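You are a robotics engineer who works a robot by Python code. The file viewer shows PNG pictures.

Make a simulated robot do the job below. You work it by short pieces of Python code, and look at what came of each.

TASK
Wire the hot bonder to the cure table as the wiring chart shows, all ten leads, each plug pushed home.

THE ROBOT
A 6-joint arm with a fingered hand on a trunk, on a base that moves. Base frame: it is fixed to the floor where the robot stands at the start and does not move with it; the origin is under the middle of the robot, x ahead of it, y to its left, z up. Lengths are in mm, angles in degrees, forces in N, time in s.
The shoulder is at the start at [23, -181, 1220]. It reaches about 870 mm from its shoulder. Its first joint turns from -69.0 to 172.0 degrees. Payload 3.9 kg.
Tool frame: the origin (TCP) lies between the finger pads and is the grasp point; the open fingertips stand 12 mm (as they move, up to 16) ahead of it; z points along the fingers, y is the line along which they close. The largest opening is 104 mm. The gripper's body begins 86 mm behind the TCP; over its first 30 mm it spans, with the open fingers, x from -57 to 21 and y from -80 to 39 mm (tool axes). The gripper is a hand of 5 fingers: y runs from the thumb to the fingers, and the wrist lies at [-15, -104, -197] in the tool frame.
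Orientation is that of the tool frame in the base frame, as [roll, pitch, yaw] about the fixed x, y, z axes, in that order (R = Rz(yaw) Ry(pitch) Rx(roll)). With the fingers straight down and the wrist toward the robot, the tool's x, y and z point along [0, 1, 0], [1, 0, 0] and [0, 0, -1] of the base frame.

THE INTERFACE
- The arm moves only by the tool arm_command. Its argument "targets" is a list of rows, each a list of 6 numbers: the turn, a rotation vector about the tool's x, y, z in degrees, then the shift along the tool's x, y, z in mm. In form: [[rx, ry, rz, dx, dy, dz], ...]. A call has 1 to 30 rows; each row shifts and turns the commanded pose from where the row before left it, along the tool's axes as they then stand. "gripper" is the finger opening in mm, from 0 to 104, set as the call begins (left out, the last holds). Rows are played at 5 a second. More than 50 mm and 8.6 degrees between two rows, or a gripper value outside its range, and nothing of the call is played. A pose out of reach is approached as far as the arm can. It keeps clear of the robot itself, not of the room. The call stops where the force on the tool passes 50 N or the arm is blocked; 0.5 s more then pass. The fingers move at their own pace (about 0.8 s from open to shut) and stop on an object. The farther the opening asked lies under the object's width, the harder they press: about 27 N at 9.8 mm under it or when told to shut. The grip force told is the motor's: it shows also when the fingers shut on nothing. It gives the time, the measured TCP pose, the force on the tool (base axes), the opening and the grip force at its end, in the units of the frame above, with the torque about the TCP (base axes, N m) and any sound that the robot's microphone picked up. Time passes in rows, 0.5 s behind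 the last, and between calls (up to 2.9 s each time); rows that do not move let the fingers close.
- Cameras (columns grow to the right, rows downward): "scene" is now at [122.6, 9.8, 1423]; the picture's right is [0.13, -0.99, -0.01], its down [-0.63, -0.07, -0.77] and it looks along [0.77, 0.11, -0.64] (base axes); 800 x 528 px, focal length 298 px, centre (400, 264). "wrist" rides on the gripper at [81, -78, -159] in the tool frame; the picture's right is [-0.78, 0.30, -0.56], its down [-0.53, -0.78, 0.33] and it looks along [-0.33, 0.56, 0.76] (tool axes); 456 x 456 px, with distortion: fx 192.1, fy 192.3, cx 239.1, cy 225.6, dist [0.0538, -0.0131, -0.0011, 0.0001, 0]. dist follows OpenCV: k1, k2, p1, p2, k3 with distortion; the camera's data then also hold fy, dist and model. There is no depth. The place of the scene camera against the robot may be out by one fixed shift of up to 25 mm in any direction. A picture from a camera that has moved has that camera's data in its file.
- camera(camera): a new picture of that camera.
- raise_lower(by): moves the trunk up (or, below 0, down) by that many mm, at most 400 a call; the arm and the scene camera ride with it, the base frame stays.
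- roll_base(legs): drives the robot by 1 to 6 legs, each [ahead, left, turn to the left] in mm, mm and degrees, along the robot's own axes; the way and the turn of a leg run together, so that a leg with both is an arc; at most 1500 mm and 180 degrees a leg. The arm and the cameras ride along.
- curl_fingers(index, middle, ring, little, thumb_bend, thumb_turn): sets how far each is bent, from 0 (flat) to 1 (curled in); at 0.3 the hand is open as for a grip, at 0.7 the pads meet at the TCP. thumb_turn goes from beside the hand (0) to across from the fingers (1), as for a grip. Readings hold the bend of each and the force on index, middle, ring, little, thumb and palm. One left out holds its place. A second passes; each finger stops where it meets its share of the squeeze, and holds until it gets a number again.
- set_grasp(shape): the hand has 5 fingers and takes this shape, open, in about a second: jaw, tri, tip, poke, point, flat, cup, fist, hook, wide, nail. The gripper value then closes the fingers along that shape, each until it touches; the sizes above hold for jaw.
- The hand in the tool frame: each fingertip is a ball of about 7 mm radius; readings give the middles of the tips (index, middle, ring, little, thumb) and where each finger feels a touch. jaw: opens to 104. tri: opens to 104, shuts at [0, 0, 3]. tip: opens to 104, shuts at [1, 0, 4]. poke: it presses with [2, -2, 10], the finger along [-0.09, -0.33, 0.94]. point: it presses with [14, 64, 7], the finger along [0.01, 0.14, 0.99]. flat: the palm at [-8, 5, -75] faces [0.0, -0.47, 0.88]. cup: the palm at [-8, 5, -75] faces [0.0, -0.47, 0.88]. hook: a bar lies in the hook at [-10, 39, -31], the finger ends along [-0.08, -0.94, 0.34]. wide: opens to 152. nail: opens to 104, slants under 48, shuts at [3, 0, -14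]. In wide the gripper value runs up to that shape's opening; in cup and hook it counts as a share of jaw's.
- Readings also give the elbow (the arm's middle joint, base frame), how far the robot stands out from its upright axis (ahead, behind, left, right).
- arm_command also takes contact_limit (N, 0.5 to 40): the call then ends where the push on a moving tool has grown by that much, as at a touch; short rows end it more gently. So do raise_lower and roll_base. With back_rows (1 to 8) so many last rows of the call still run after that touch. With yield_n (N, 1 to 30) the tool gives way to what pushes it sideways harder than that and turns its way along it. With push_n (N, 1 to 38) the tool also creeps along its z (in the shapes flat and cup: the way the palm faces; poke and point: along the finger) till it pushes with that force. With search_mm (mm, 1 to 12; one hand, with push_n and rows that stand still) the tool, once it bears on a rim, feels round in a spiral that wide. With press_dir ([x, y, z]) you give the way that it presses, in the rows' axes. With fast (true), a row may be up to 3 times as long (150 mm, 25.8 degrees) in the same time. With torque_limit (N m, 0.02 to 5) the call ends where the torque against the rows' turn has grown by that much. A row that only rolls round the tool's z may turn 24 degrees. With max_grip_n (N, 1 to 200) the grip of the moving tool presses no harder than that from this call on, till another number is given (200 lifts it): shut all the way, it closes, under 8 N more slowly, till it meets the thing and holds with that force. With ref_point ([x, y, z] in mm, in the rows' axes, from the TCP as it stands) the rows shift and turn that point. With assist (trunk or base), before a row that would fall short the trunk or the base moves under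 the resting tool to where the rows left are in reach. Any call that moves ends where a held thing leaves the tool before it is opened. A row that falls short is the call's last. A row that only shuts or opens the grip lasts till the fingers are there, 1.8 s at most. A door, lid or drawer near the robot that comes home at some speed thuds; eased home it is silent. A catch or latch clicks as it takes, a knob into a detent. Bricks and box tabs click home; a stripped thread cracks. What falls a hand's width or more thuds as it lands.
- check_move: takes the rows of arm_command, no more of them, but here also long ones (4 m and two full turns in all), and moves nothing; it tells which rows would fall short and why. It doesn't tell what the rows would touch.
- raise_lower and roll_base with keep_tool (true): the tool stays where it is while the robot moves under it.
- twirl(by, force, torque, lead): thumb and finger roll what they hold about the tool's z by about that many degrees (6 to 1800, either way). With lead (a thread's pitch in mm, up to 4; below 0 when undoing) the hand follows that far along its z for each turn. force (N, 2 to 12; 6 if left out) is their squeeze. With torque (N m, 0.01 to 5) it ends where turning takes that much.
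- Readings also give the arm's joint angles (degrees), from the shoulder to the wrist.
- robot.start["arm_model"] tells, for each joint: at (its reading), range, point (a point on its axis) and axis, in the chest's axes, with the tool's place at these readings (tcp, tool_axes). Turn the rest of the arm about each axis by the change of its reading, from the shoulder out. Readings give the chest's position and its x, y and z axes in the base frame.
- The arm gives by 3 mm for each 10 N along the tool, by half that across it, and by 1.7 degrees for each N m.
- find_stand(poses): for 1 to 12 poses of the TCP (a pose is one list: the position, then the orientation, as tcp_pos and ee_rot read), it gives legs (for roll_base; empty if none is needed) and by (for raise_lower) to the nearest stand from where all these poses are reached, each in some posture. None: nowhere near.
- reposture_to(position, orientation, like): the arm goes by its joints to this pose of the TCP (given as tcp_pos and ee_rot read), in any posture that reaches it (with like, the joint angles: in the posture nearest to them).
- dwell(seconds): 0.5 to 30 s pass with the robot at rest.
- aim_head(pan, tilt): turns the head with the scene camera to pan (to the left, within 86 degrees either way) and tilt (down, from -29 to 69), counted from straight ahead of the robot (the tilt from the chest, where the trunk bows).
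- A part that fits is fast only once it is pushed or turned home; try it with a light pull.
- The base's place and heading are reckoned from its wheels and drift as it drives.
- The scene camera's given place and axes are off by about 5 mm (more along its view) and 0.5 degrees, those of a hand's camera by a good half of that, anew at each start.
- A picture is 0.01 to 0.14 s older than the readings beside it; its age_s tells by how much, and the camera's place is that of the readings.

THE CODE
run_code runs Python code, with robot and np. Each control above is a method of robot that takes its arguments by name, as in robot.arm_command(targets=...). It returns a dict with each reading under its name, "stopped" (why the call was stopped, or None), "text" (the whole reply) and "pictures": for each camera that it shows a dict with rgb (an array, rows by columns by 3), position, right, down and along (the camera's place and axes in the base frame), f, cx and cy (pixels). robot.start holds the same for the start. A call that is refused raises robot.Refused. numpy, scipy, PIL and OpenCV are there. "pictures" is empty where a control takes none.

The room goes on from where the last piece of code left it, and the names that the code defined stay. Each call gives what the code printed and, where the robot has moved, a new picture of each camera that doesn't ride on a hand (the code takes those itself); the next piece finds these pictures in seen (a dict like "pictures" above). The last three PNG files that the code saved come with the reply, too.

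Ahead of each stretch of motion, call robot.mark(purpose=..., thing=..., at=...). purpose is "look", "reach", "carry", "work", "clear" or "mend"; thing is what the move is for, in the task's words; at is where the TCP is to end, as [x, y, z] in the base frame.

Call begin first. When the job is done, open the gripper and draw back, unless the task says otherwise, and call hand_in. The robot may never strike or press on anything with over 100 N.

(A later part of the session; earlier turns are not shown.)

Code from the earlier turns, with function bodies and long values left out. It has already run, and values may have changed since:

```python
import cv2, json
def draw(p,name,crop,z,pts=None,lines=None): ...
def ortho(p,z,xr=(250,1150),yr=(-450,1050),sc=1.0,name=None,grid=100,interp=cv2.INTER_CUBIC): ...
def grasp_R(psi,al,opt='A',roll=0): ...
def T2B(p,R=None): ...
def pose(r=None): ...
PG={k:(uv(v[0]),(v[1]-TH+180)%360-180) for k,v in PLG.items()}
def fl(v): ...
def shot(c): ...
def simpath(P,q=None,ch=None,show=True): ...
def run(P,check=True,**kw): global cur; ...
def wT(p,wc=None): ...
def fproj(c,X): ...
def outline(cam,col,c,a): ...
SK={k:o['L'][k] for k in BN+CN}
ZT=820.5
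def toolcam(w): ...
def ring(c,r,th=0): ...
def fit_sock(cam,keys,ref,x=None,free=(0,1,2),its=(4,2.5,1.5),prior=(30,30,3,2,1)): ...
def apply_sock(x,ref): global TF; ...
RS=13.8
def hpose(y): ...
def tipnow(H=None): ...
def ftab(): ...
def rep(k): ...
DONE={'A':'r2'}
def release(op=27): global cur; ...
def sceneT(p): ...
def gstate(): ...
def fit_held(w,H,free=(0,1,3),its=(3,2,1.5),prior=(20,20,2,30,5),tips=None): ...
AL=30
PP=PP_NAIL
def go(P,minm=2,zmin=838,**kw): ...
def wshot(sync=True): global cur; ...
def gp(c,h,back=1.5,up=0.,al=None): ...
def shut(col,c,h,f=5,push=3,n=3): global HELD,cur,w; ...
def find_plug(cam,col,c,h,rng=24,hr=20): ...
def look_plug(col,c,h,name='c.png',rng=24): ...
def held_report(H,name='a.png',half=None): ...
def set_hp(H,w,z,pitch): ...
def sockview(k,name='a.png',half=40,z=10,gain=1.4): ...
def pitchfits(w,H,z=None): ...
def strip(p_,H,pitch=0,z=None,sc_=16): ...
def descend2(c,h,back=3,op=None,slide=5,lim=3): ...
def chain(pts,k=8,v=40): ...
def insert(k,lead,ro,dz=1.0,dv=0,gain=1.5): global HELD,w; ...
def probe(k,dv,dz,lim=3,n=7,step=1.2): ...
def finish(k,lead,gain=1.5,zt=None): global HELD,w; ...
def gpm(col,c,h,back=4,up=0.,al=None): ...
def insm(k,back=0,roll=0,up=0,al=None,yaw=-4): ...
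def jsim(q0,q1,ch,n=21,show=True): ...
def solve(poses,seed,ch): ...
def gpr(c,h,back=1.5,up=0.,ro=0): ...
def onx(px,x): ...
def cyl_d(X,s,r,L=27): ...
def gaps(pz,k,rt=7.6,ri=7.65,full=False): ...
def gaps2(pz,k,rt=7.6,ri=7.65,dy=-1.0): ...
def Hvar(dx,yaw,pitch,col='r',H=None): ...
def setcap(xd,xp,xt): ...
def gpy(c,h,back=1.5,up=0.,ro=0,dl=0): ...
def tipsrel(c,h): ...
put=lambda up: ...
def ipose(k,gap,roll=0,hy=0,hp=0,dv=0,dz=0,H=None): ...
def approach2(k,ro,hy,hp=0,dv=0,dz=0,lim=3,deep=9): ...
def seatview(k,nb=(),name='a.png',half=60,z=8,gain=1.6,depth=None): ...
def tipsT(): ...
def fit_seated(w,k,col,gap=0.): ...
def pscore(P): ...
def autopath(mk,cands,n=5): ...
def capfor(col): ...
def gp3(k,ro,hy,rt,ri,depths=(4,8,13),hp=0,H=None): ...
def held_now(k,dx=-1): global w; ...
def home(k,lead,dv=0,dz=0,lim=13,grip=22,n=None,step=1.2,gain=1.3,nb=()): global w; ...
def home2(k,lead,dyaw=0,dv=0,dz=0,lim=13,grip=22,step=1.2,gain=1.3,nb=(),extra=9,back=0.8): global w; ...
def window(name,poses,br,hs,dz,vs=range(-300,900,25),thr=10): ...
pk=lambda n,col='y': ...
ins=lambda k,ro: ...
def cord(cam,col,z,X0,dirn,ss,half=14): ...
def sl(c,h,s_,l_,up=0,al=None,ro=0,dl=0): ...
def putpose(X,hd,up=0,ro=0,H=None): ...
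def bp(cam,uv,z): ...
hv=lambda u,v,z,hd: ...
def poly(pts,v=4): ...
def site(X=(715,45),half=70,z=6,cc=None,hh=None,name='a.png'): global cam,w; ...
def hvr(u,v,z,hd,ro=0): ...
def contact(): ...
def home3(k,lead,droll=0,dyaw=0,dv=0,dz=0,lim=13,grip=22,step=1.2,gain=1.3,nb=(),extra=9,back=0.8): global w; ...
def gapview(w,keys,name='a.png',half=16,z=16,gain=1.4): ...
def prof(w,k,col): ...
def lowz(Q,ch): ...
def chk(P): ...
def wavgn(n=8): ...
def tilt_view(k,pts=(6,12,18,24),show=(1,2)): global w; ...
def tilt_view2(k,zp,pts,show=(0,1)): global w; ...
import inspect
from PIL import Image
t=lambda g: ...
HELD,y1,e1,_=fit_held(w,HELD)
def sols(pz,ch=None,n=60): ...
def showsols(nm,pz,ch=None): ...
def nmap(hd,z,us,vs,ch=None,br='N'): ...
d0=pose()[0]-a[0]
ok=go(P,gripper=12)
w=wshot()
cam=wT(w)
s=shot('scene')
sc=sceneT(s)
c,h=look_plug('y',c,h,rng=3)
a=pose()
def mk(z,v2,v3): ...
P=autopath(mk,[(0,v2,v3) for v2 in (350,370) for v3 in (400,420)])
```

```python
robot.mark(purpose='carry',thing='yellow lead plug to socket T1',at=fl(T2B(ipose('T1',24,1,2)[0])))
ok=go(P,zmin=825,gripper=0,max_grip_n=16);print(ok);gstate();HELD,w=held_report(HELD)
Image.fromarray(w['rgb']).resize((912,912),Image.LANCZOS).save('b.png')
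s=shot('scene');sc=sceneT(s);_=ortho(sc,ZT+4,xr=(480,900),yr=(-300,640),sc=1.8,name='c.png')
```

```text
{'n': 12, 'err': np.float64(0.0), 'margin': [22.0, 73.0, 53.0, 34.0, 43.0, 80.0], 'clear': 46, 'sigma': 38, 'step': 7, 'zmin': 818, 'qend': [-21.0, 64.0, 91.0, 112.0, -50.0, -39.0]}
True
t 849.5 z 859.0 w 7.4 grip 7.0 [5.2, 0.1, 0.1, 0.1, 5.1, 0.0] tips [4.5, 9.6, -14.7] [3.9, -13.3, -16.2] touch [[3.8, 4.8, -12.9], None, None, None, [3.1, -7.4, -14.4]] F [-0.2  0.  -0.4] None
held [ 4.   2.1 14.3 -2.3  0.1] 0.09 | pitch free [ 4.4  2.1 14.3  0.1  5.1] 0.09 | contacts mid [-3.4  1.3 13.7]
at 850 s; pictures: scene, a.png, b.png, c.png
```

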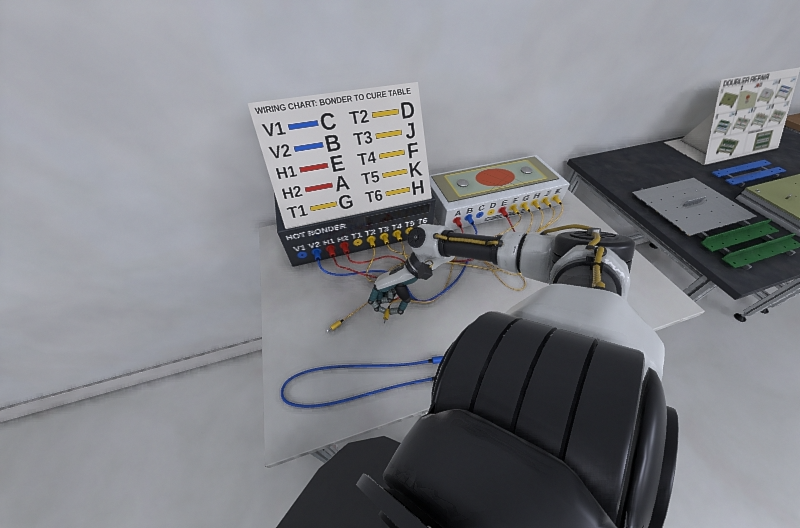

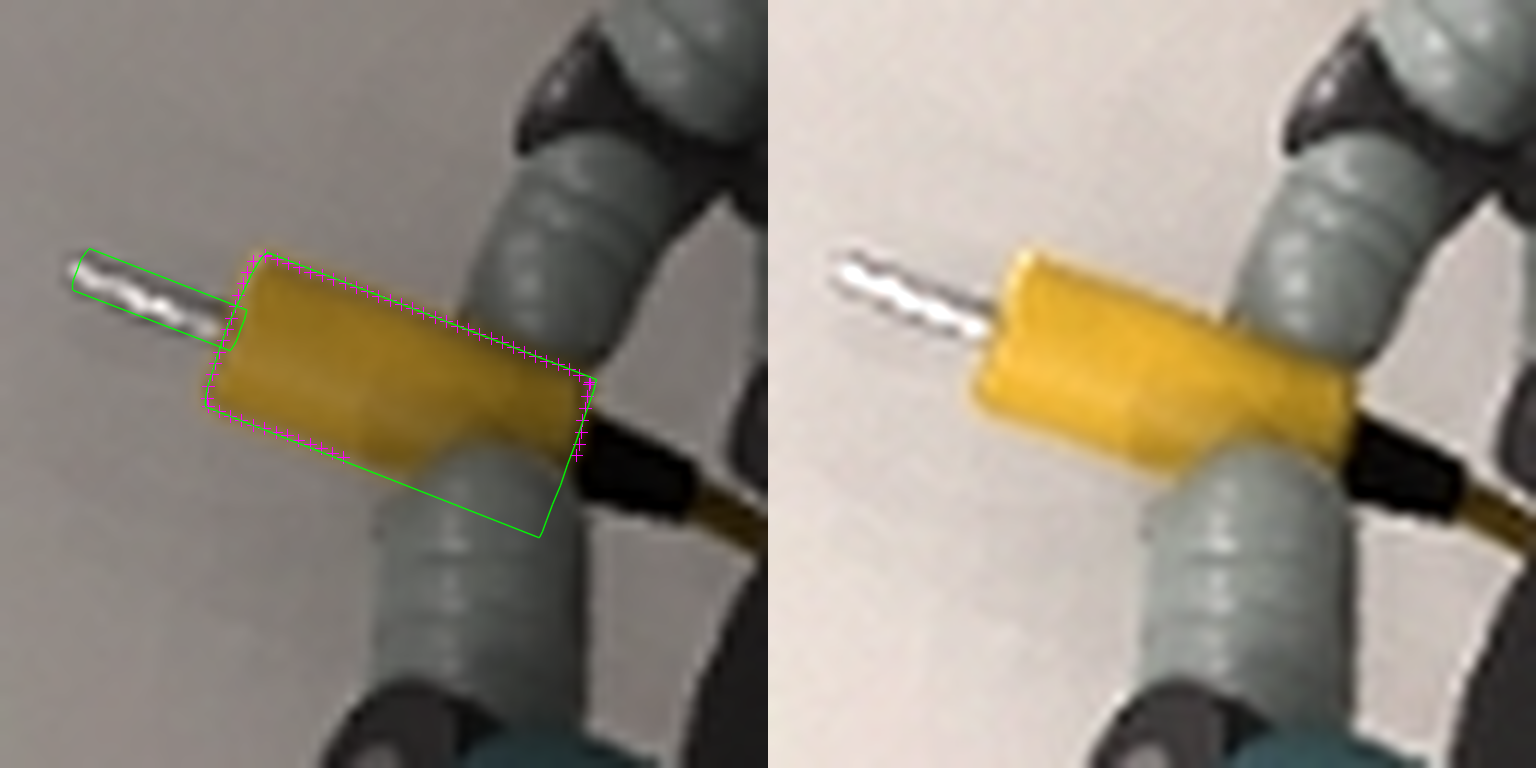

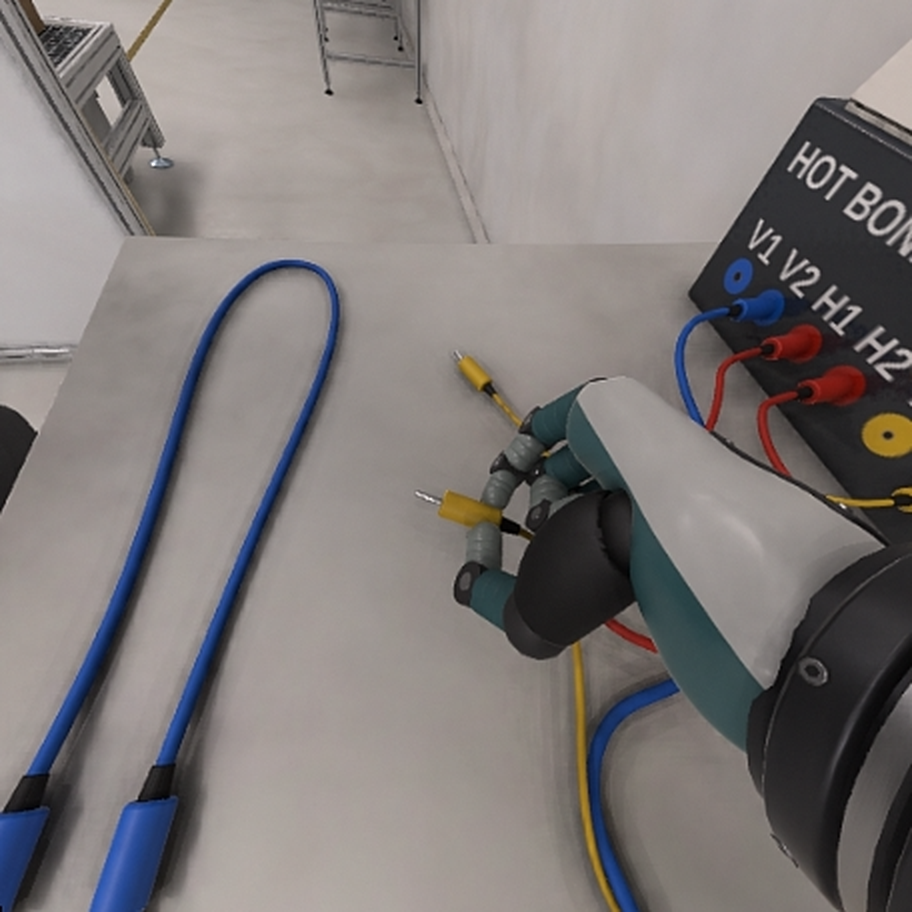

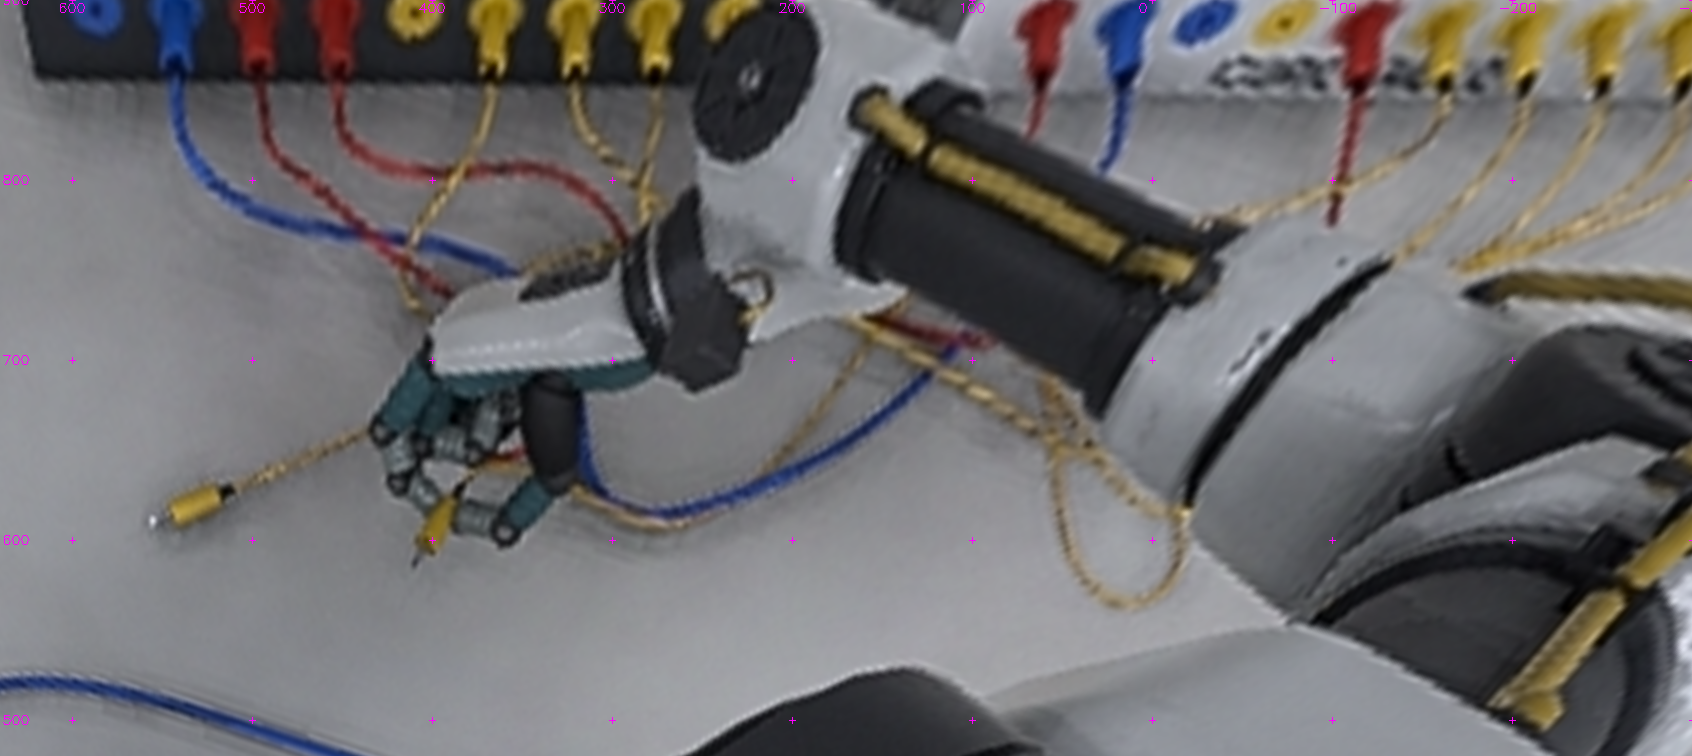

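```python
def hv2(u,v,z,hd,dl=0):
    R=grasp_R(hd,AL+dl);return (np.array([u,v,ZT+z])-R@PP,R)
a=pose();H0=dict(HELD);H0['c'],H0['a']=hpose([4,1.5,12.6,1,2])
tg=ipose('T1',26,1,2,1,H=H0);pre=ipose('T1',50,1,8,-2,dv=8,dz=14,H=H0)
def mk(v1,h1,v2,h2):
    return chain([a,hv2(635,v1,82,h1,5),hv2(690,v2,86,h2,6),hv2(740,432,78,35,5),pre,tg],v=32)
P=autopath(mk,[(v1,h1,v2,h2) for v1 in (420,435) for h1 in (130,140) for v2 in (430,445) for h2 in (80,95)]);print(chk(P))
print([ (p+R@PP-[0,0,ZT]).round().tolist() for p,R in P])
```

```text
(420, 140, 445, 95) 21 [40.0, 40.0, 42.0, 51.0, 36.0, 39.0] sg 31 cl 62 err 0.0 step 21
(435, 130, 445, 95) 21 [40.0, 40.0, 41.0, 52.0, 36.0, 39.0] sg 31 cl 62 err 0.0 step 19
(435, 140, 445, 80) 21 [38.0, 40.0, 40.0, 53.0, 36.0, 39.0] sg 30 cl 62 err 0.0 step 21
(435, 140, 445, 95) 21 [41.0, 40.0, 42.0, 53.0, 36.0, 39.0] sg 33 cl 62 err 0.0 step 19
(435, 130, 430, 95) 21 [38.0, 40.0, 42.0, 52.0, 36.0, 39.0] sg 29 cl 62 err 0.0 step 20
(True, 'every row is in reach\nfingertips at the last pose, as now bent (base frame): [[689.0, 573.0, 866.0], [656.0, 577.0, 900.0], [639.0, 573.0, 898.0], [626.0, 570.0')
[[608.0, 407.0, 63.0], [631.0, 418.0, 78.0], [644.0, 424.0, 83.0], [653.0, 428.0, 83.0], [663.0, 432.0, 84.0], [672.0, 437.0, 85.0], [682.0, 441.0, 85.0], [690.0, 444.0, 86.0], [697.0, 443.0, 85.0], [703.0, 441.0, 84.0], [710.0, 439.0, 83.0], [716.0, 437.0, 82.0], [723.0, 436.0, 81.0], [729.0, 434.0, 80.0], [736.0, 433.0, 79.0], [743.0, 430.0, 76.0], [753.0, 426.0, 70.0], [762.0, 422.0, 64.0], [773.0, 418.0, 58.0], [788.0, 414.0, 50.0], [796.0, 413.0, 45.0]]
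at 850 s; pictures: scene
```

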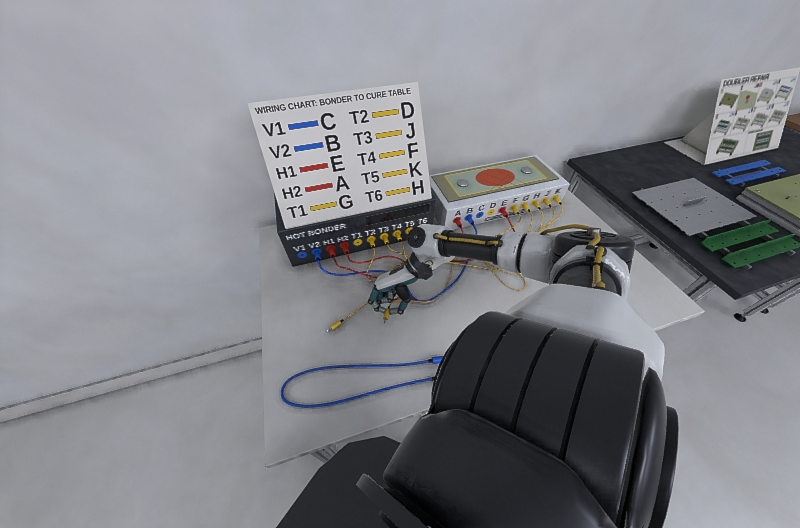

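```python
ok=go(P,contact_limit=4.5);print(ok,ftab().round(1));gstate();print((pose()[0]+pose()[1]@PP).round())
HELD2,w=held_report(HELD)
Image.fromarray(w['rgb']).resize((912,912),Image.LANCZOS).save('b.png')
s=shot('scene');sc=sceneT(s);_=ortho(sc,ZT+4,xr=(480,900),yr=(-300,640),sc=1.8,name='c.png')
```

```text
{'n': 21, 'err': np.float64(0.0), 'margin': [40.0, 40.0, 42.0, 51.0, 36.0, 39.0], 'clear': 62, 'sigma': 31, 'step': 21, 'zmin': 852, 'qend': [22.0, 17.0, 57.0, -29.0, -79.0, 133.0]}
True [0.8 0.  0.5]
t 860.3 z 850.1 w 5.5 grip 6.4 [6.8, 0.0, 0.0, 0.0, 6.5, 0.0] tips [3.9, 8.6, -13.3] [3.1, -11.8, -14.9] touch [[0.5, 3.9, -10.0], None, None, None, [2.3, -7.5, -10.3]] F [0.8 0.  0.5] None
[799. 412. 864.]
held [ 3.7  3.4 14.3 -5.4  0.1] 0.1 | pitch free [ 3.6  3.4 14.3 -5.9 -1. ] 0.1 | contacts mid [-3.5  1.8  9.6]
at 860 s; pictures: scene, a.png, b.png, c.png
```

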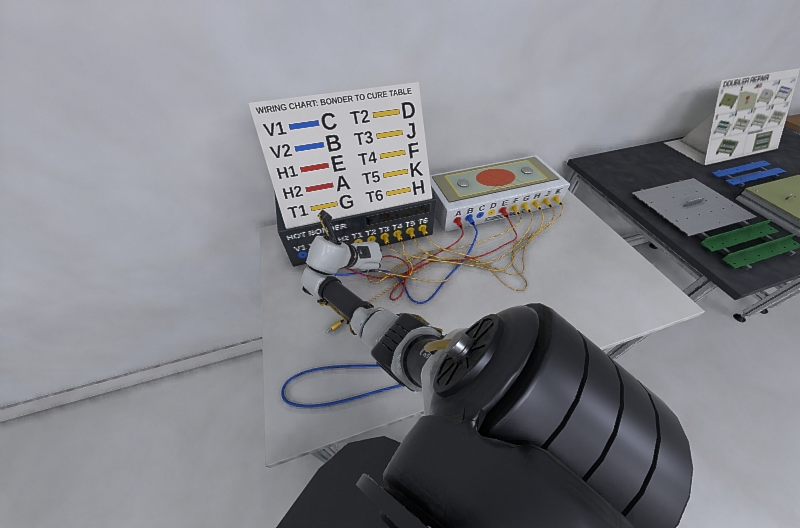

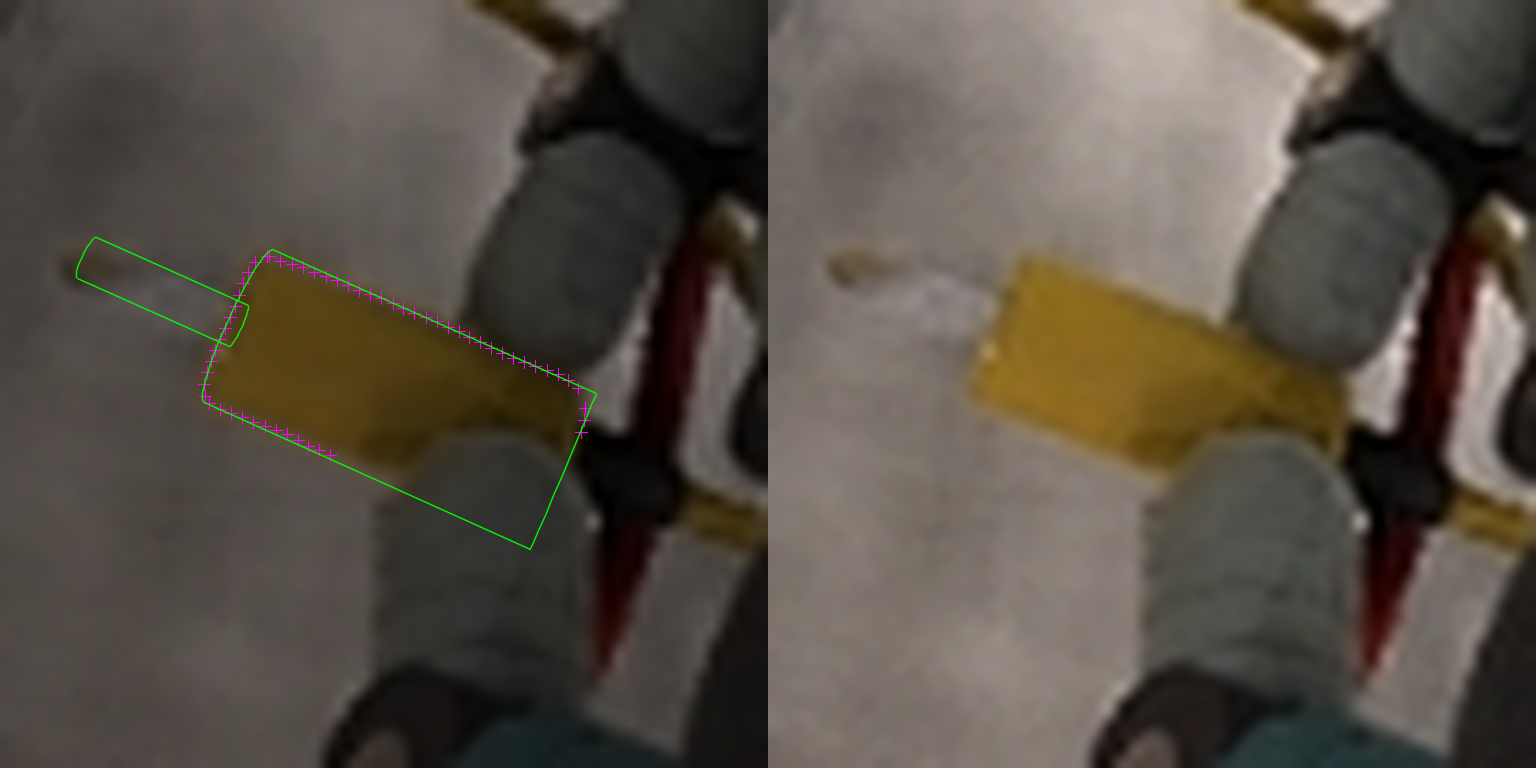

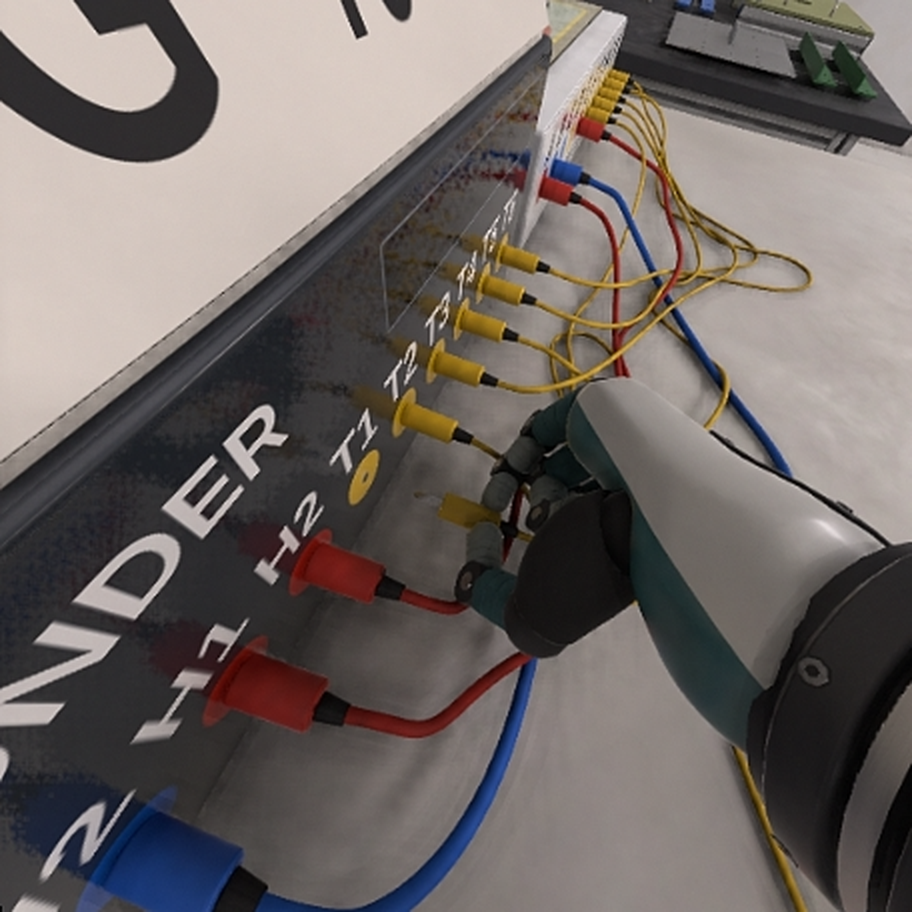

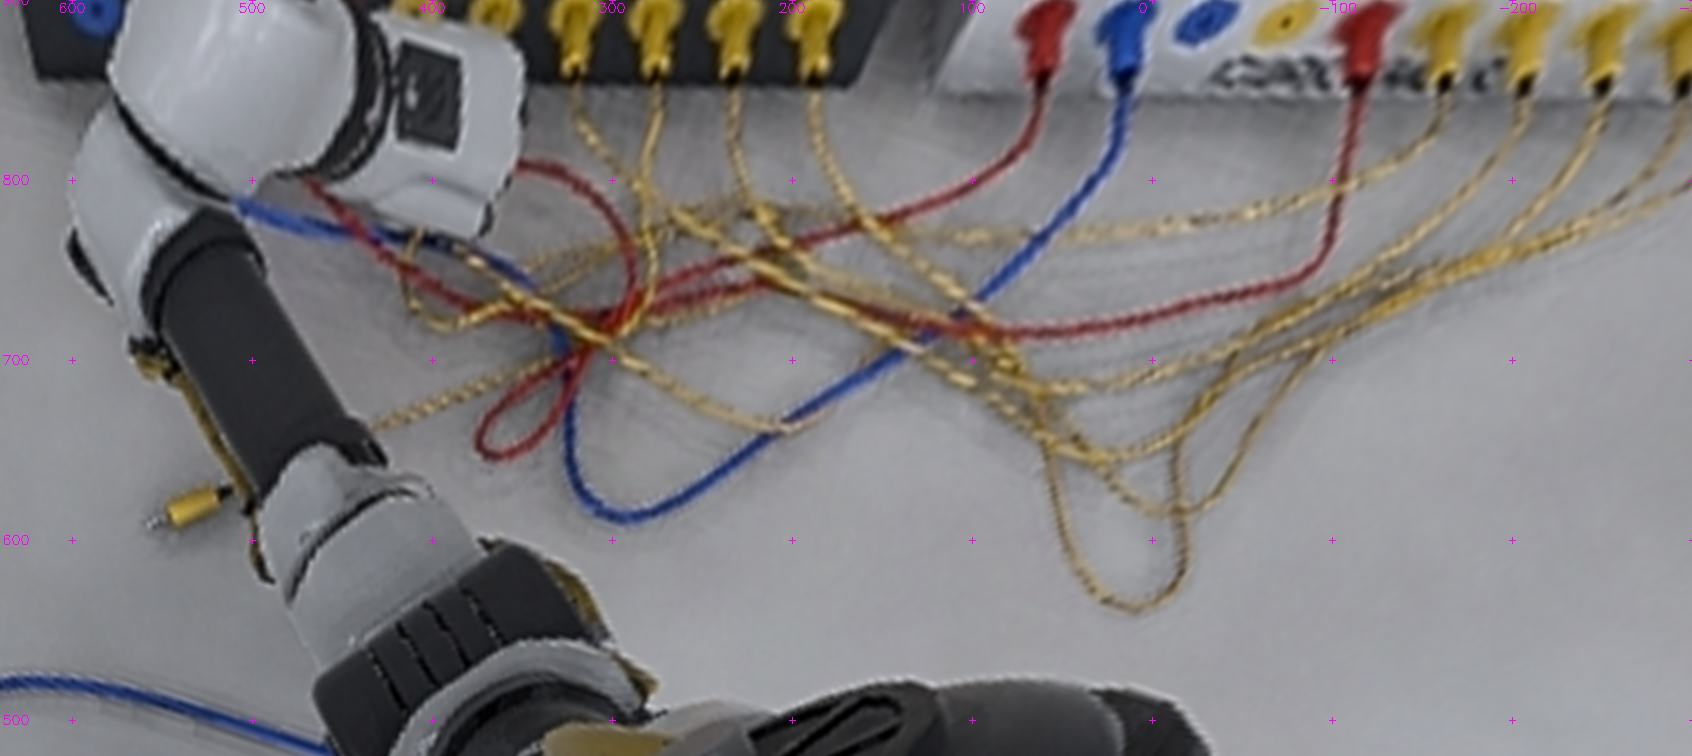

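```python
HELD=HELD2
res=tilt_view2('T1',11.4,[0,4,8,12],show=(1,2))
cam=wT(w);xs,n,e=fit_sock(cam,['T1'],'T1',free=(0,1),its=(8,4,2.5,1.5));print(xs.round(2),n,e)
for k,cl in [('H1','r'),('H2','r'),('T2','y'),('T3','y'),('T4','y'),('T5','y'),('T6','y')]: fit_seated(w,k,cl)
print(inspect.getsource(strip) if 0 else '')
```

```text
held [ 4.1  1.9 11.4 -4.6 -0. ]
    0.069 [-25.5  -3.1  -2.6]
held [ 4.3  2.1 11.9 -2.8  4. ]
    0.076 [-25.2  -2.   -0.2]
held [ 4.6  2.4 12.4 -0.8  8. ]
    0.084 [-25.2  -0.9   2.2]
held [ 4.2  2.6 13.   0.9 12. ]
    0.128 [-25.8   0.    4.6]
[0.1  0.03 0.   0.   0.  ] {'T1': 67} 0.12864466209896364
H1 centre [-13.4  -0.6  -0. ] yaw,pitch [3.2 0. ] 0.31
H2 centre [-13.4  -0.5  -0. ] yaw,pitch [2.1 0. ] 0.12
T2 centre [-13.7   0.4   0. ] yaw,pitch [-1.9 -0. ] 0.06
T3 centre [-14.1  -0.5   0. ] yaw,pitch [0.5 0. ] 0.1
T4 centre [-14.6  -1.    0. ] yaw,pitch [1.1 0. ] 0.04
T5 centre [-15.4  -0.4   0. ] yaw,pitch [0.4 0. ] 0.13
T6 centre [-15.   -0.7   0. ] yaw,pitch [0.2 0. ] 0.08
at 860 s; pictures: a.png
```

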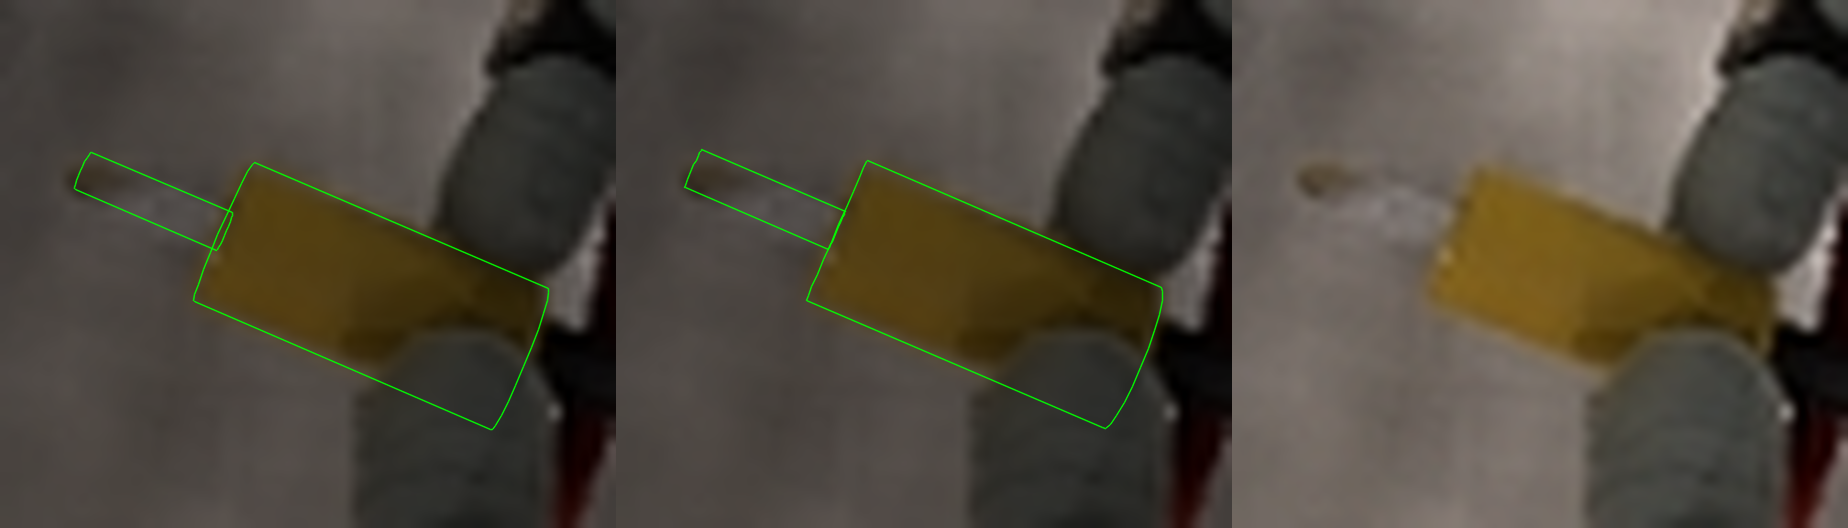

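```python
apply_sock(xs,'T1');HELD=set_hp(HELD,w,11.4+8*np.sin(np.radians(9)),9)
for ro,hy,hp in [(1,2,4.5),(1.5,2.5,4.5),(2,3,4.5),(1,4,4.5)]:
    Hs=dict(HELD);Hs['c'],Hs['a']=hpose([3.5,1.5,11.9,-1,hp])
    print(ro,hy,hp,gp3('T1',ro,hy,7.65,6.3,hp=hp,H=Hs),simpath([ipose('T1',-14,ro,hy,hp,H=Hs)],show=False)[1]['clear'])
approach2('T1',1.5,2.0,4.5,dz=0.2,deep=9)
w=sockview('T1','b.png');print(contact());H1,yaw=held_now('T1');gstate()
```

```text
held [ 4.5  2.5 12.7 -0.6  9. ]
1 2 4.5 [(2.9, 5.3), (-0.1, 4.4), (-2.4, 4.4)] 19
1.5 2.5 4.5 [(3.5, 4.8), (0.5, 3.9), (-1.8, 3.8)] 20
2 3 4.5 [(4.0, 4.2), (1.1, 3.4), (-1.3, 3.3)] 21
1 4 4.5 [(4.5, 4.1), (1.6, 3.4), (-0.9, 3.4)] 21
STOP stopped in row 8: the force on the tool changed by as much as was asked; the commanded pose now lies on the row's line, as far along as the tool got
tip-socket [-0.4  1.7 -0.5] F [-1.9 -1.  -0.7] w 5.4 touch [[3.8, 5.3, -9.3], [5.9, -7.0, -9.8]] ["stopped in row 8: the force on the tool changed by as much as was asked; the commanded pose now lies on the row's line, as far along as the tool got"]
tip-socket (picture) [-0.4  0.1 -0.1]
(array([-1.9, -1. , -0.7]), [[837.0, 428.0, 860.0], [821.0, 419.0, 854.0], [804.0, 410.0, 848.0]])
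held [ 3.6  2.5 12.7  1.2  9. ] 0.11 tip [-1.3  1.   0. ] world yaw 2.9 F [-1.9 -1.  -0.7]
t 862.7 z 850.4 w 5.4 grip 10.6 [10.0, 0.1, 0.1, 0.0, 9.1, 0.1] tips [4.3, 9.2, -12.7] [3.1, -11.8, -14.9] touch [[3.8, 5.3, -9.3], None, None, None, [5.9, -7.0, -9.8]] F [-1.9 -1.  -0.7] stopped in row 8: the force on the tool changed by as much as was asked; the commanded pose now lies on the row's line, as far along as the tool got
at 863 s; pictures: scene, b.png
```

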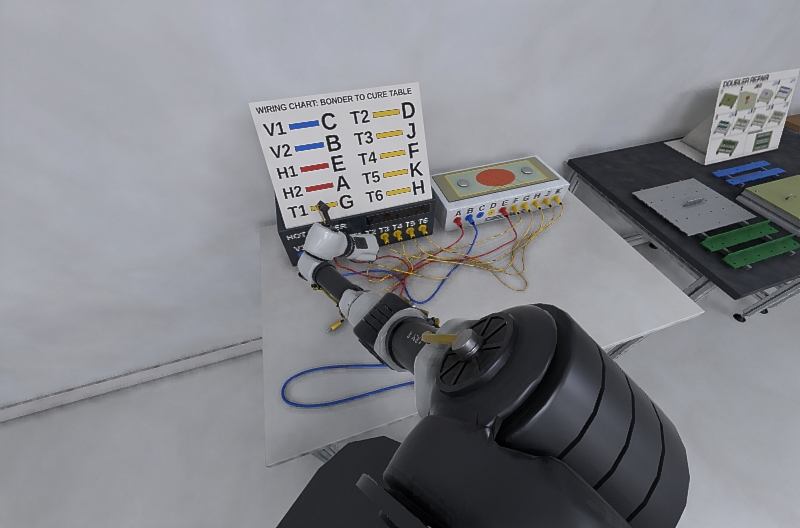

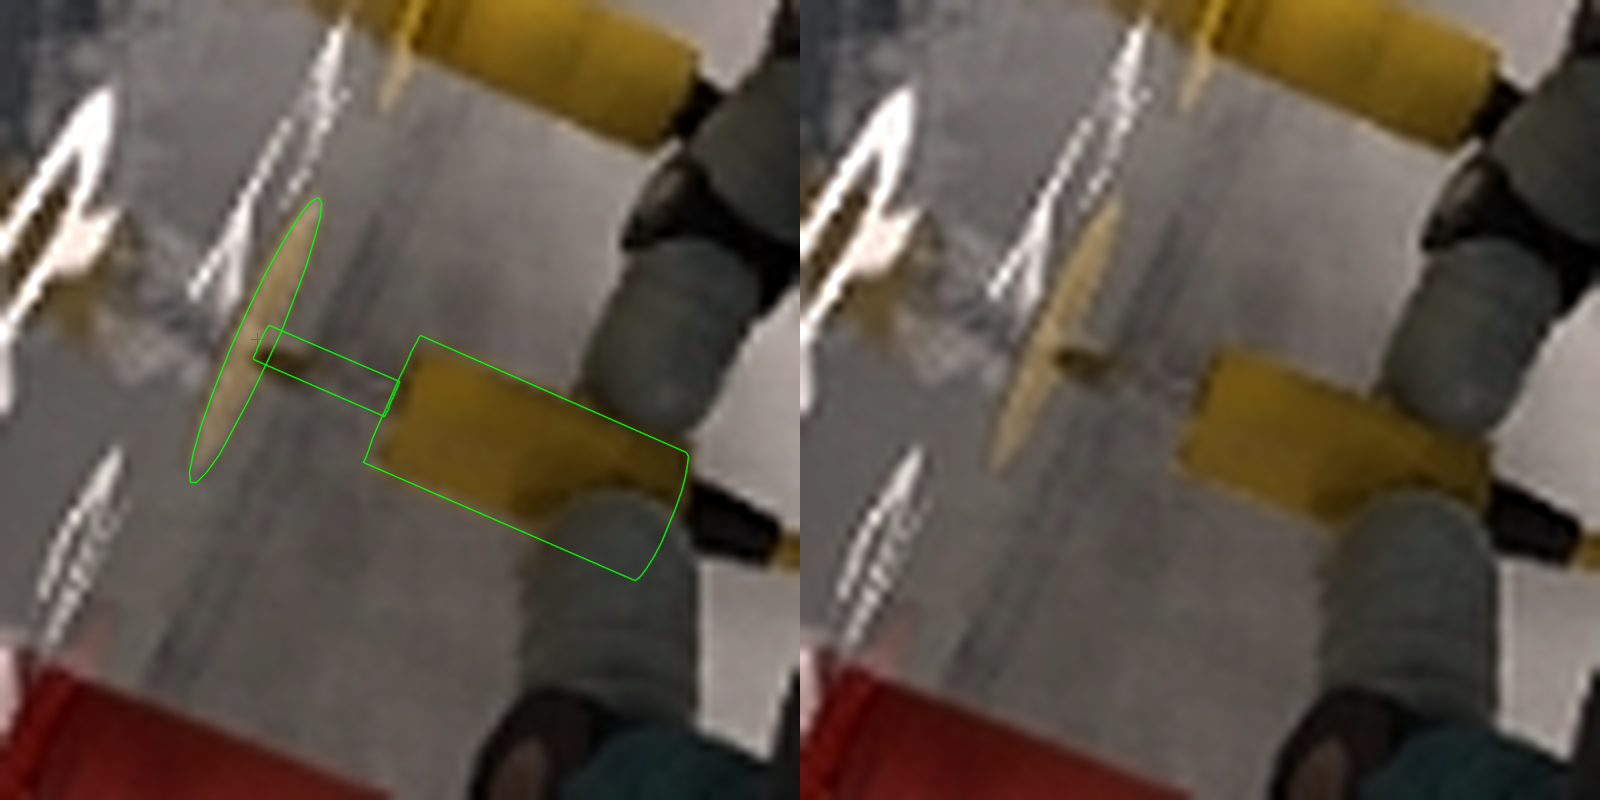

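```python
def pinview(k,H,keys=None,z=18):
    global w,xs
    w=wavgn(10);cam=wT(w);xs,n,e=fit_sock(cam,keys or [k],k,free=(0,1),its=(4,2.5,1.5));print('sock',xs.round(2),n,round(e,2))
    H,y,e,_=fit_held(w,H,its=(2.5,1.5));print('held',y.round(1),round(e,2),'tip rel seen socket',(tipnow(H)-SK[k]-[xs[0],xs[1],0]).round(1))
    S=SK[k]+[xs[0],xs[1],0];m=fproj(cam,S[None])[0].astype(int);crop=(m[0]-16,m[1]-20,m[0]+34,m[1]+24)
    img=cv2.resize(np.clip(w['rgb'][crop[1]:crop[3],crop[0]:crop[2]]*1.6,0,255).astype(np.uint8),None,fx=z,fy=z,interpolation=cv2.INTER_LANCZOS4)
    V=fproj(cam,ring(S,RS,0));A=draw(w,None,crop,z,fproj(cam,S[None]),outline(toolcam(w),H['col'],H['c'],H['a'])+[np.r_[V,V[:1]]])
    Image.fromarray(np.hstack([A,img])).save('a.png');return H
H1=pinview('T1',H1)
```

```text
sock [ 0.42 -0.84  0.    0.    0.  ] {'T1': 52} 0.21
held [ 3.6  2.5 12.7  1.2  9. ] 0.11 tip rel seen socket [-1.7  1.8  0. ]
at 863 s; pictures: a.png
```

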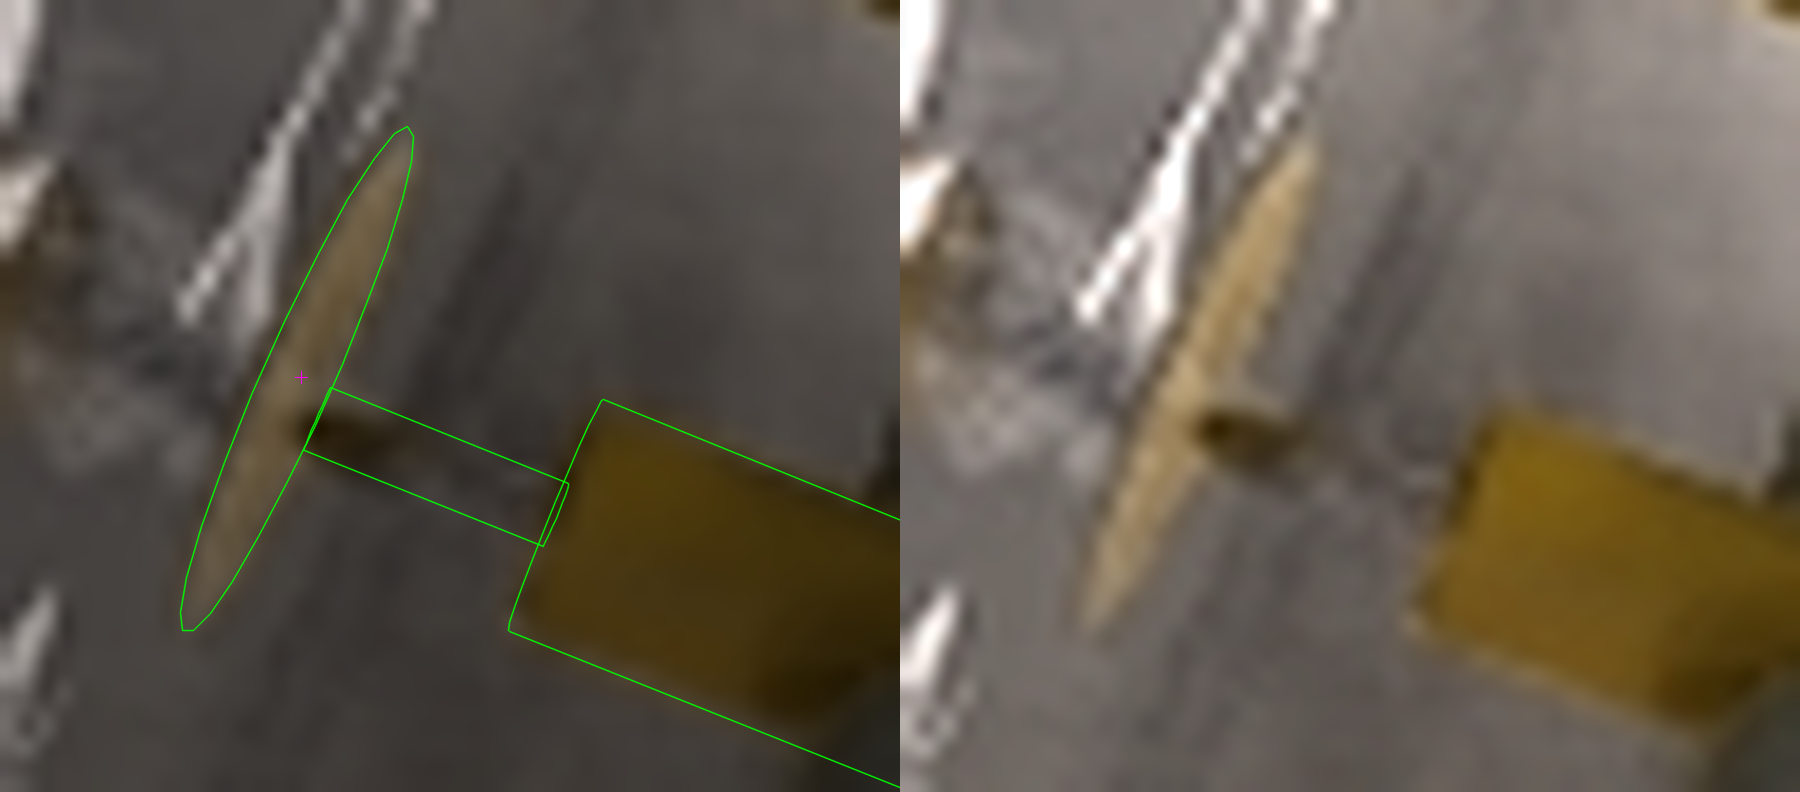

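```python
apply_sock(xs,'T1');HELD=H1
a=pose();d=np.array([0,-1.55,0.5])
P=[(a[0]+[-1.8,0,0]+0.2*d,a[1]),(a[0]+[-2,0,0]+d,a[1])]+[(a[0]+[-2+1.25*i,0,0]+d,a[1]) for i in range(1,12)]
run(P,contact_limit=4);rep('T1');print(contact());gstate();H1,yaw=held_now('T1');H1=pinview('T1',H1)
```

```text
STOP stopped in row 10: the force on the tool changed by as much as was asked; the commanded pose now lies on the row's line, as far along as the tool got
tip-socket [2.  2.1 1.4] F [-2.9  0.1  0.8] w 4.7 touch [[0.2, 4.2, -9.6], [3.3, -6.4, -10.3]] ["stopped in row 10: the force on the tool changed by as much as was asked; the commanded pose now lies on the row's line, as far along as the tool got"]
(array([-2.9,  0.1,  0.8]), [[853.0, 415.0, 865.0], [833.0, 416.0, 870.0], [814.0, 416.0, 875.0]])
t 865.2 z 851.7 w 4.7 grip 13.4 [12.4, 0.0, 0.0, 0.1, 13.0, 0.0] tips [3.1, 8.3, -12.1] [1.1, -12.6, -14.1] touch [[0.2, 4.2, -9.6], None, None, None, [3.3, -6.4, -10.3]] F [-2.9  0.1  0.8] stopped in row 10: the force on the tool changed by as much as was asked; the commanded pose now lies on the row's line, as far along as the tool got
held [ 3.2  2.4 12.7 -0.9  9. ] 0.15 tip [3.3 0.8 0.8] world yaw 0.9 F [-2.9  0.1  0.8]
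sock [1.25 1.15 0.   0.   0.  ] {'T1': 56} 0.28
held [ 3.2  2.4 12.7 -0.8  9. ] 0.14 tip rel seen socket [ 2.  -0.3  0.8]
at 865 s; pictures: scene, a.png
```

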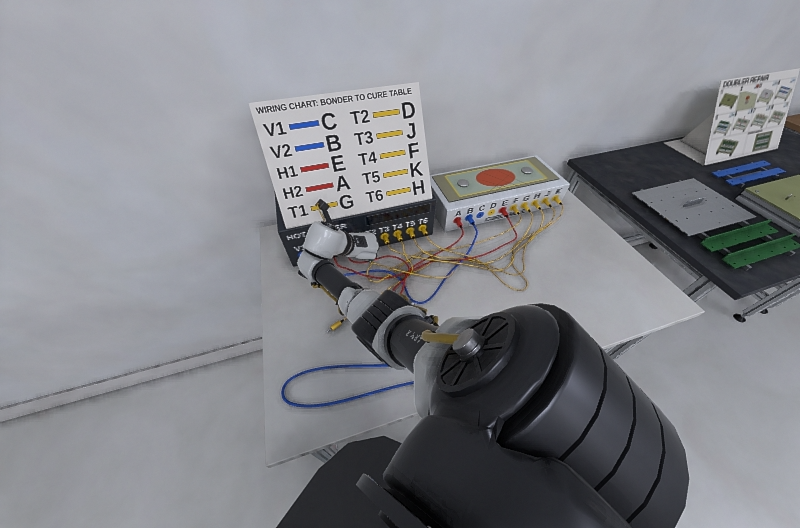

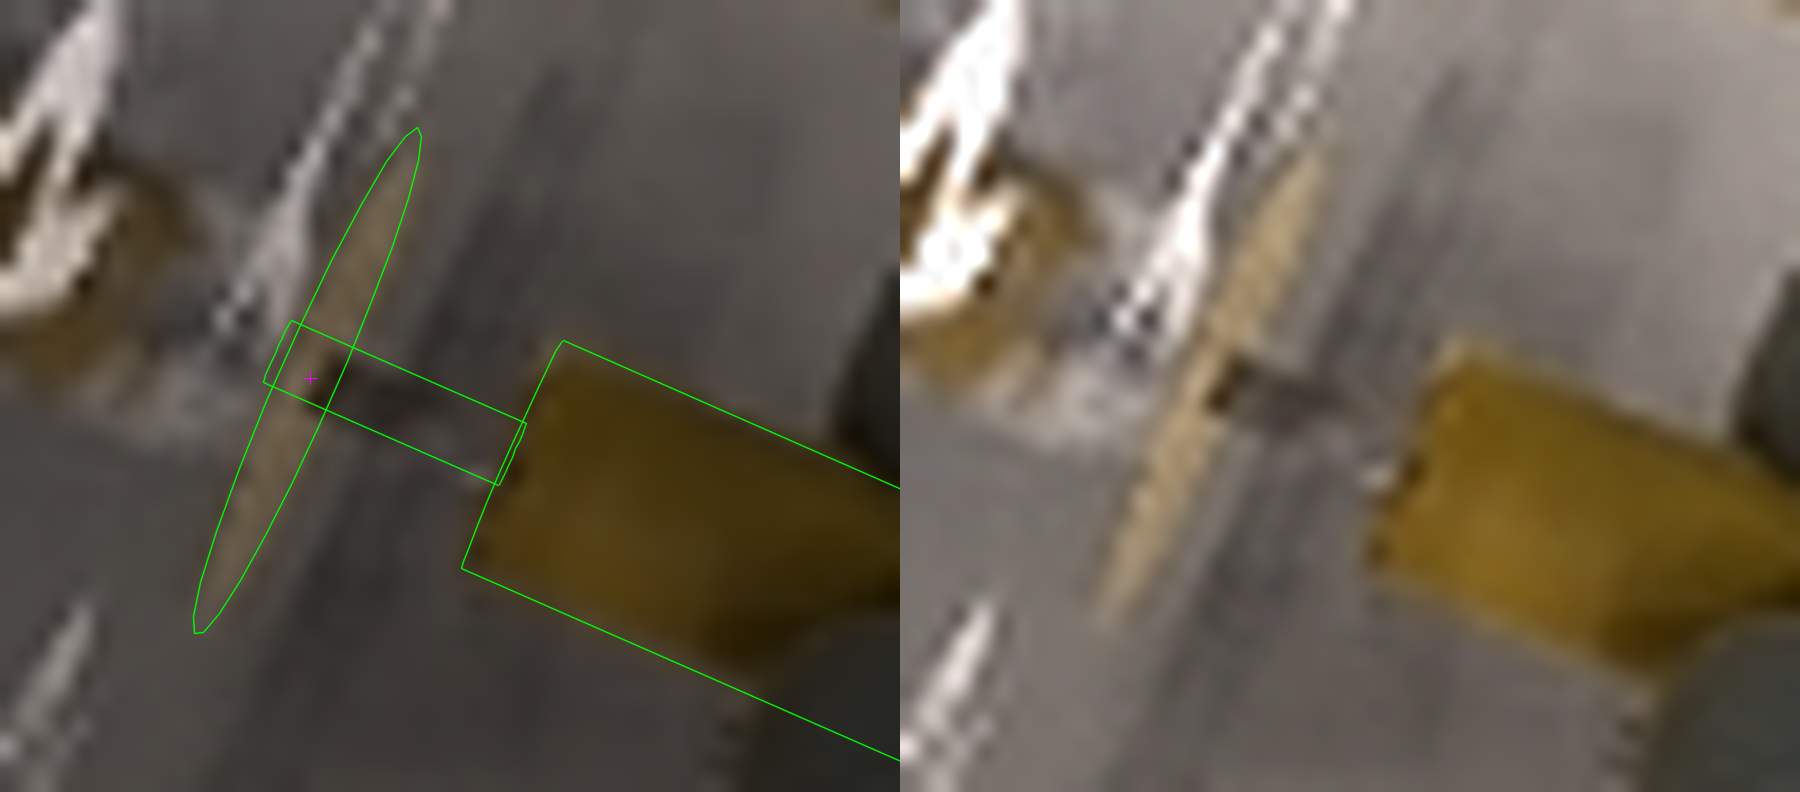

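```python
apply_sock(xs,'T1');HELD=H1
sn=home3('T1','yc',droll=0,dyaw=0,dv=0.7,dz=2.0,lim=14,grip=24,back=0.6,extra=13,nb=[('H2','r'),('T2','y')]);gstate();print(sn,'T1' in DONE)
```

```text
STOP stopped in row 13: the force on the tool changed by as much as was asked; the commanded pose now lies on the row's line, as far along as the tool got
tip-socket [5.1 1.4 2.7] F [-4.4  1.8  0.6] w 4.0 touch [[4.2, 4.4, -8.7], [1.6, -6.9, -10.6]] ["stopped in row 13: the force on the tool changed by as much as was asked; the commanded pose now lies on the row's line, as far along as the tool got"]
contact (array([-4.4,  1.8,  0.6]), [[848.0, 402.0, 848.0], [829.0, 410.0, 851.0], [811.0, 417.0, 853.0]])
t 868.4 z 852.1 w 4.0 grip 23.2 [23.7, 0.1, 0.0, 0.1, 23.4, 0.0] tips [3.1, 8.4, -13.1] [1.1, -12.6, -14.1] touch [[4.2, 4.4, -8.7], None, None, None, [1.6, -6.9, -10.6]] F [-4.4  1.8  0.6] stopped in row 13: the force on the tool changed by as much as was asked; the commanded pose now lies on the row's line, as far along as the tool got
False False
at 868 s; pictures: scene, a.png
```

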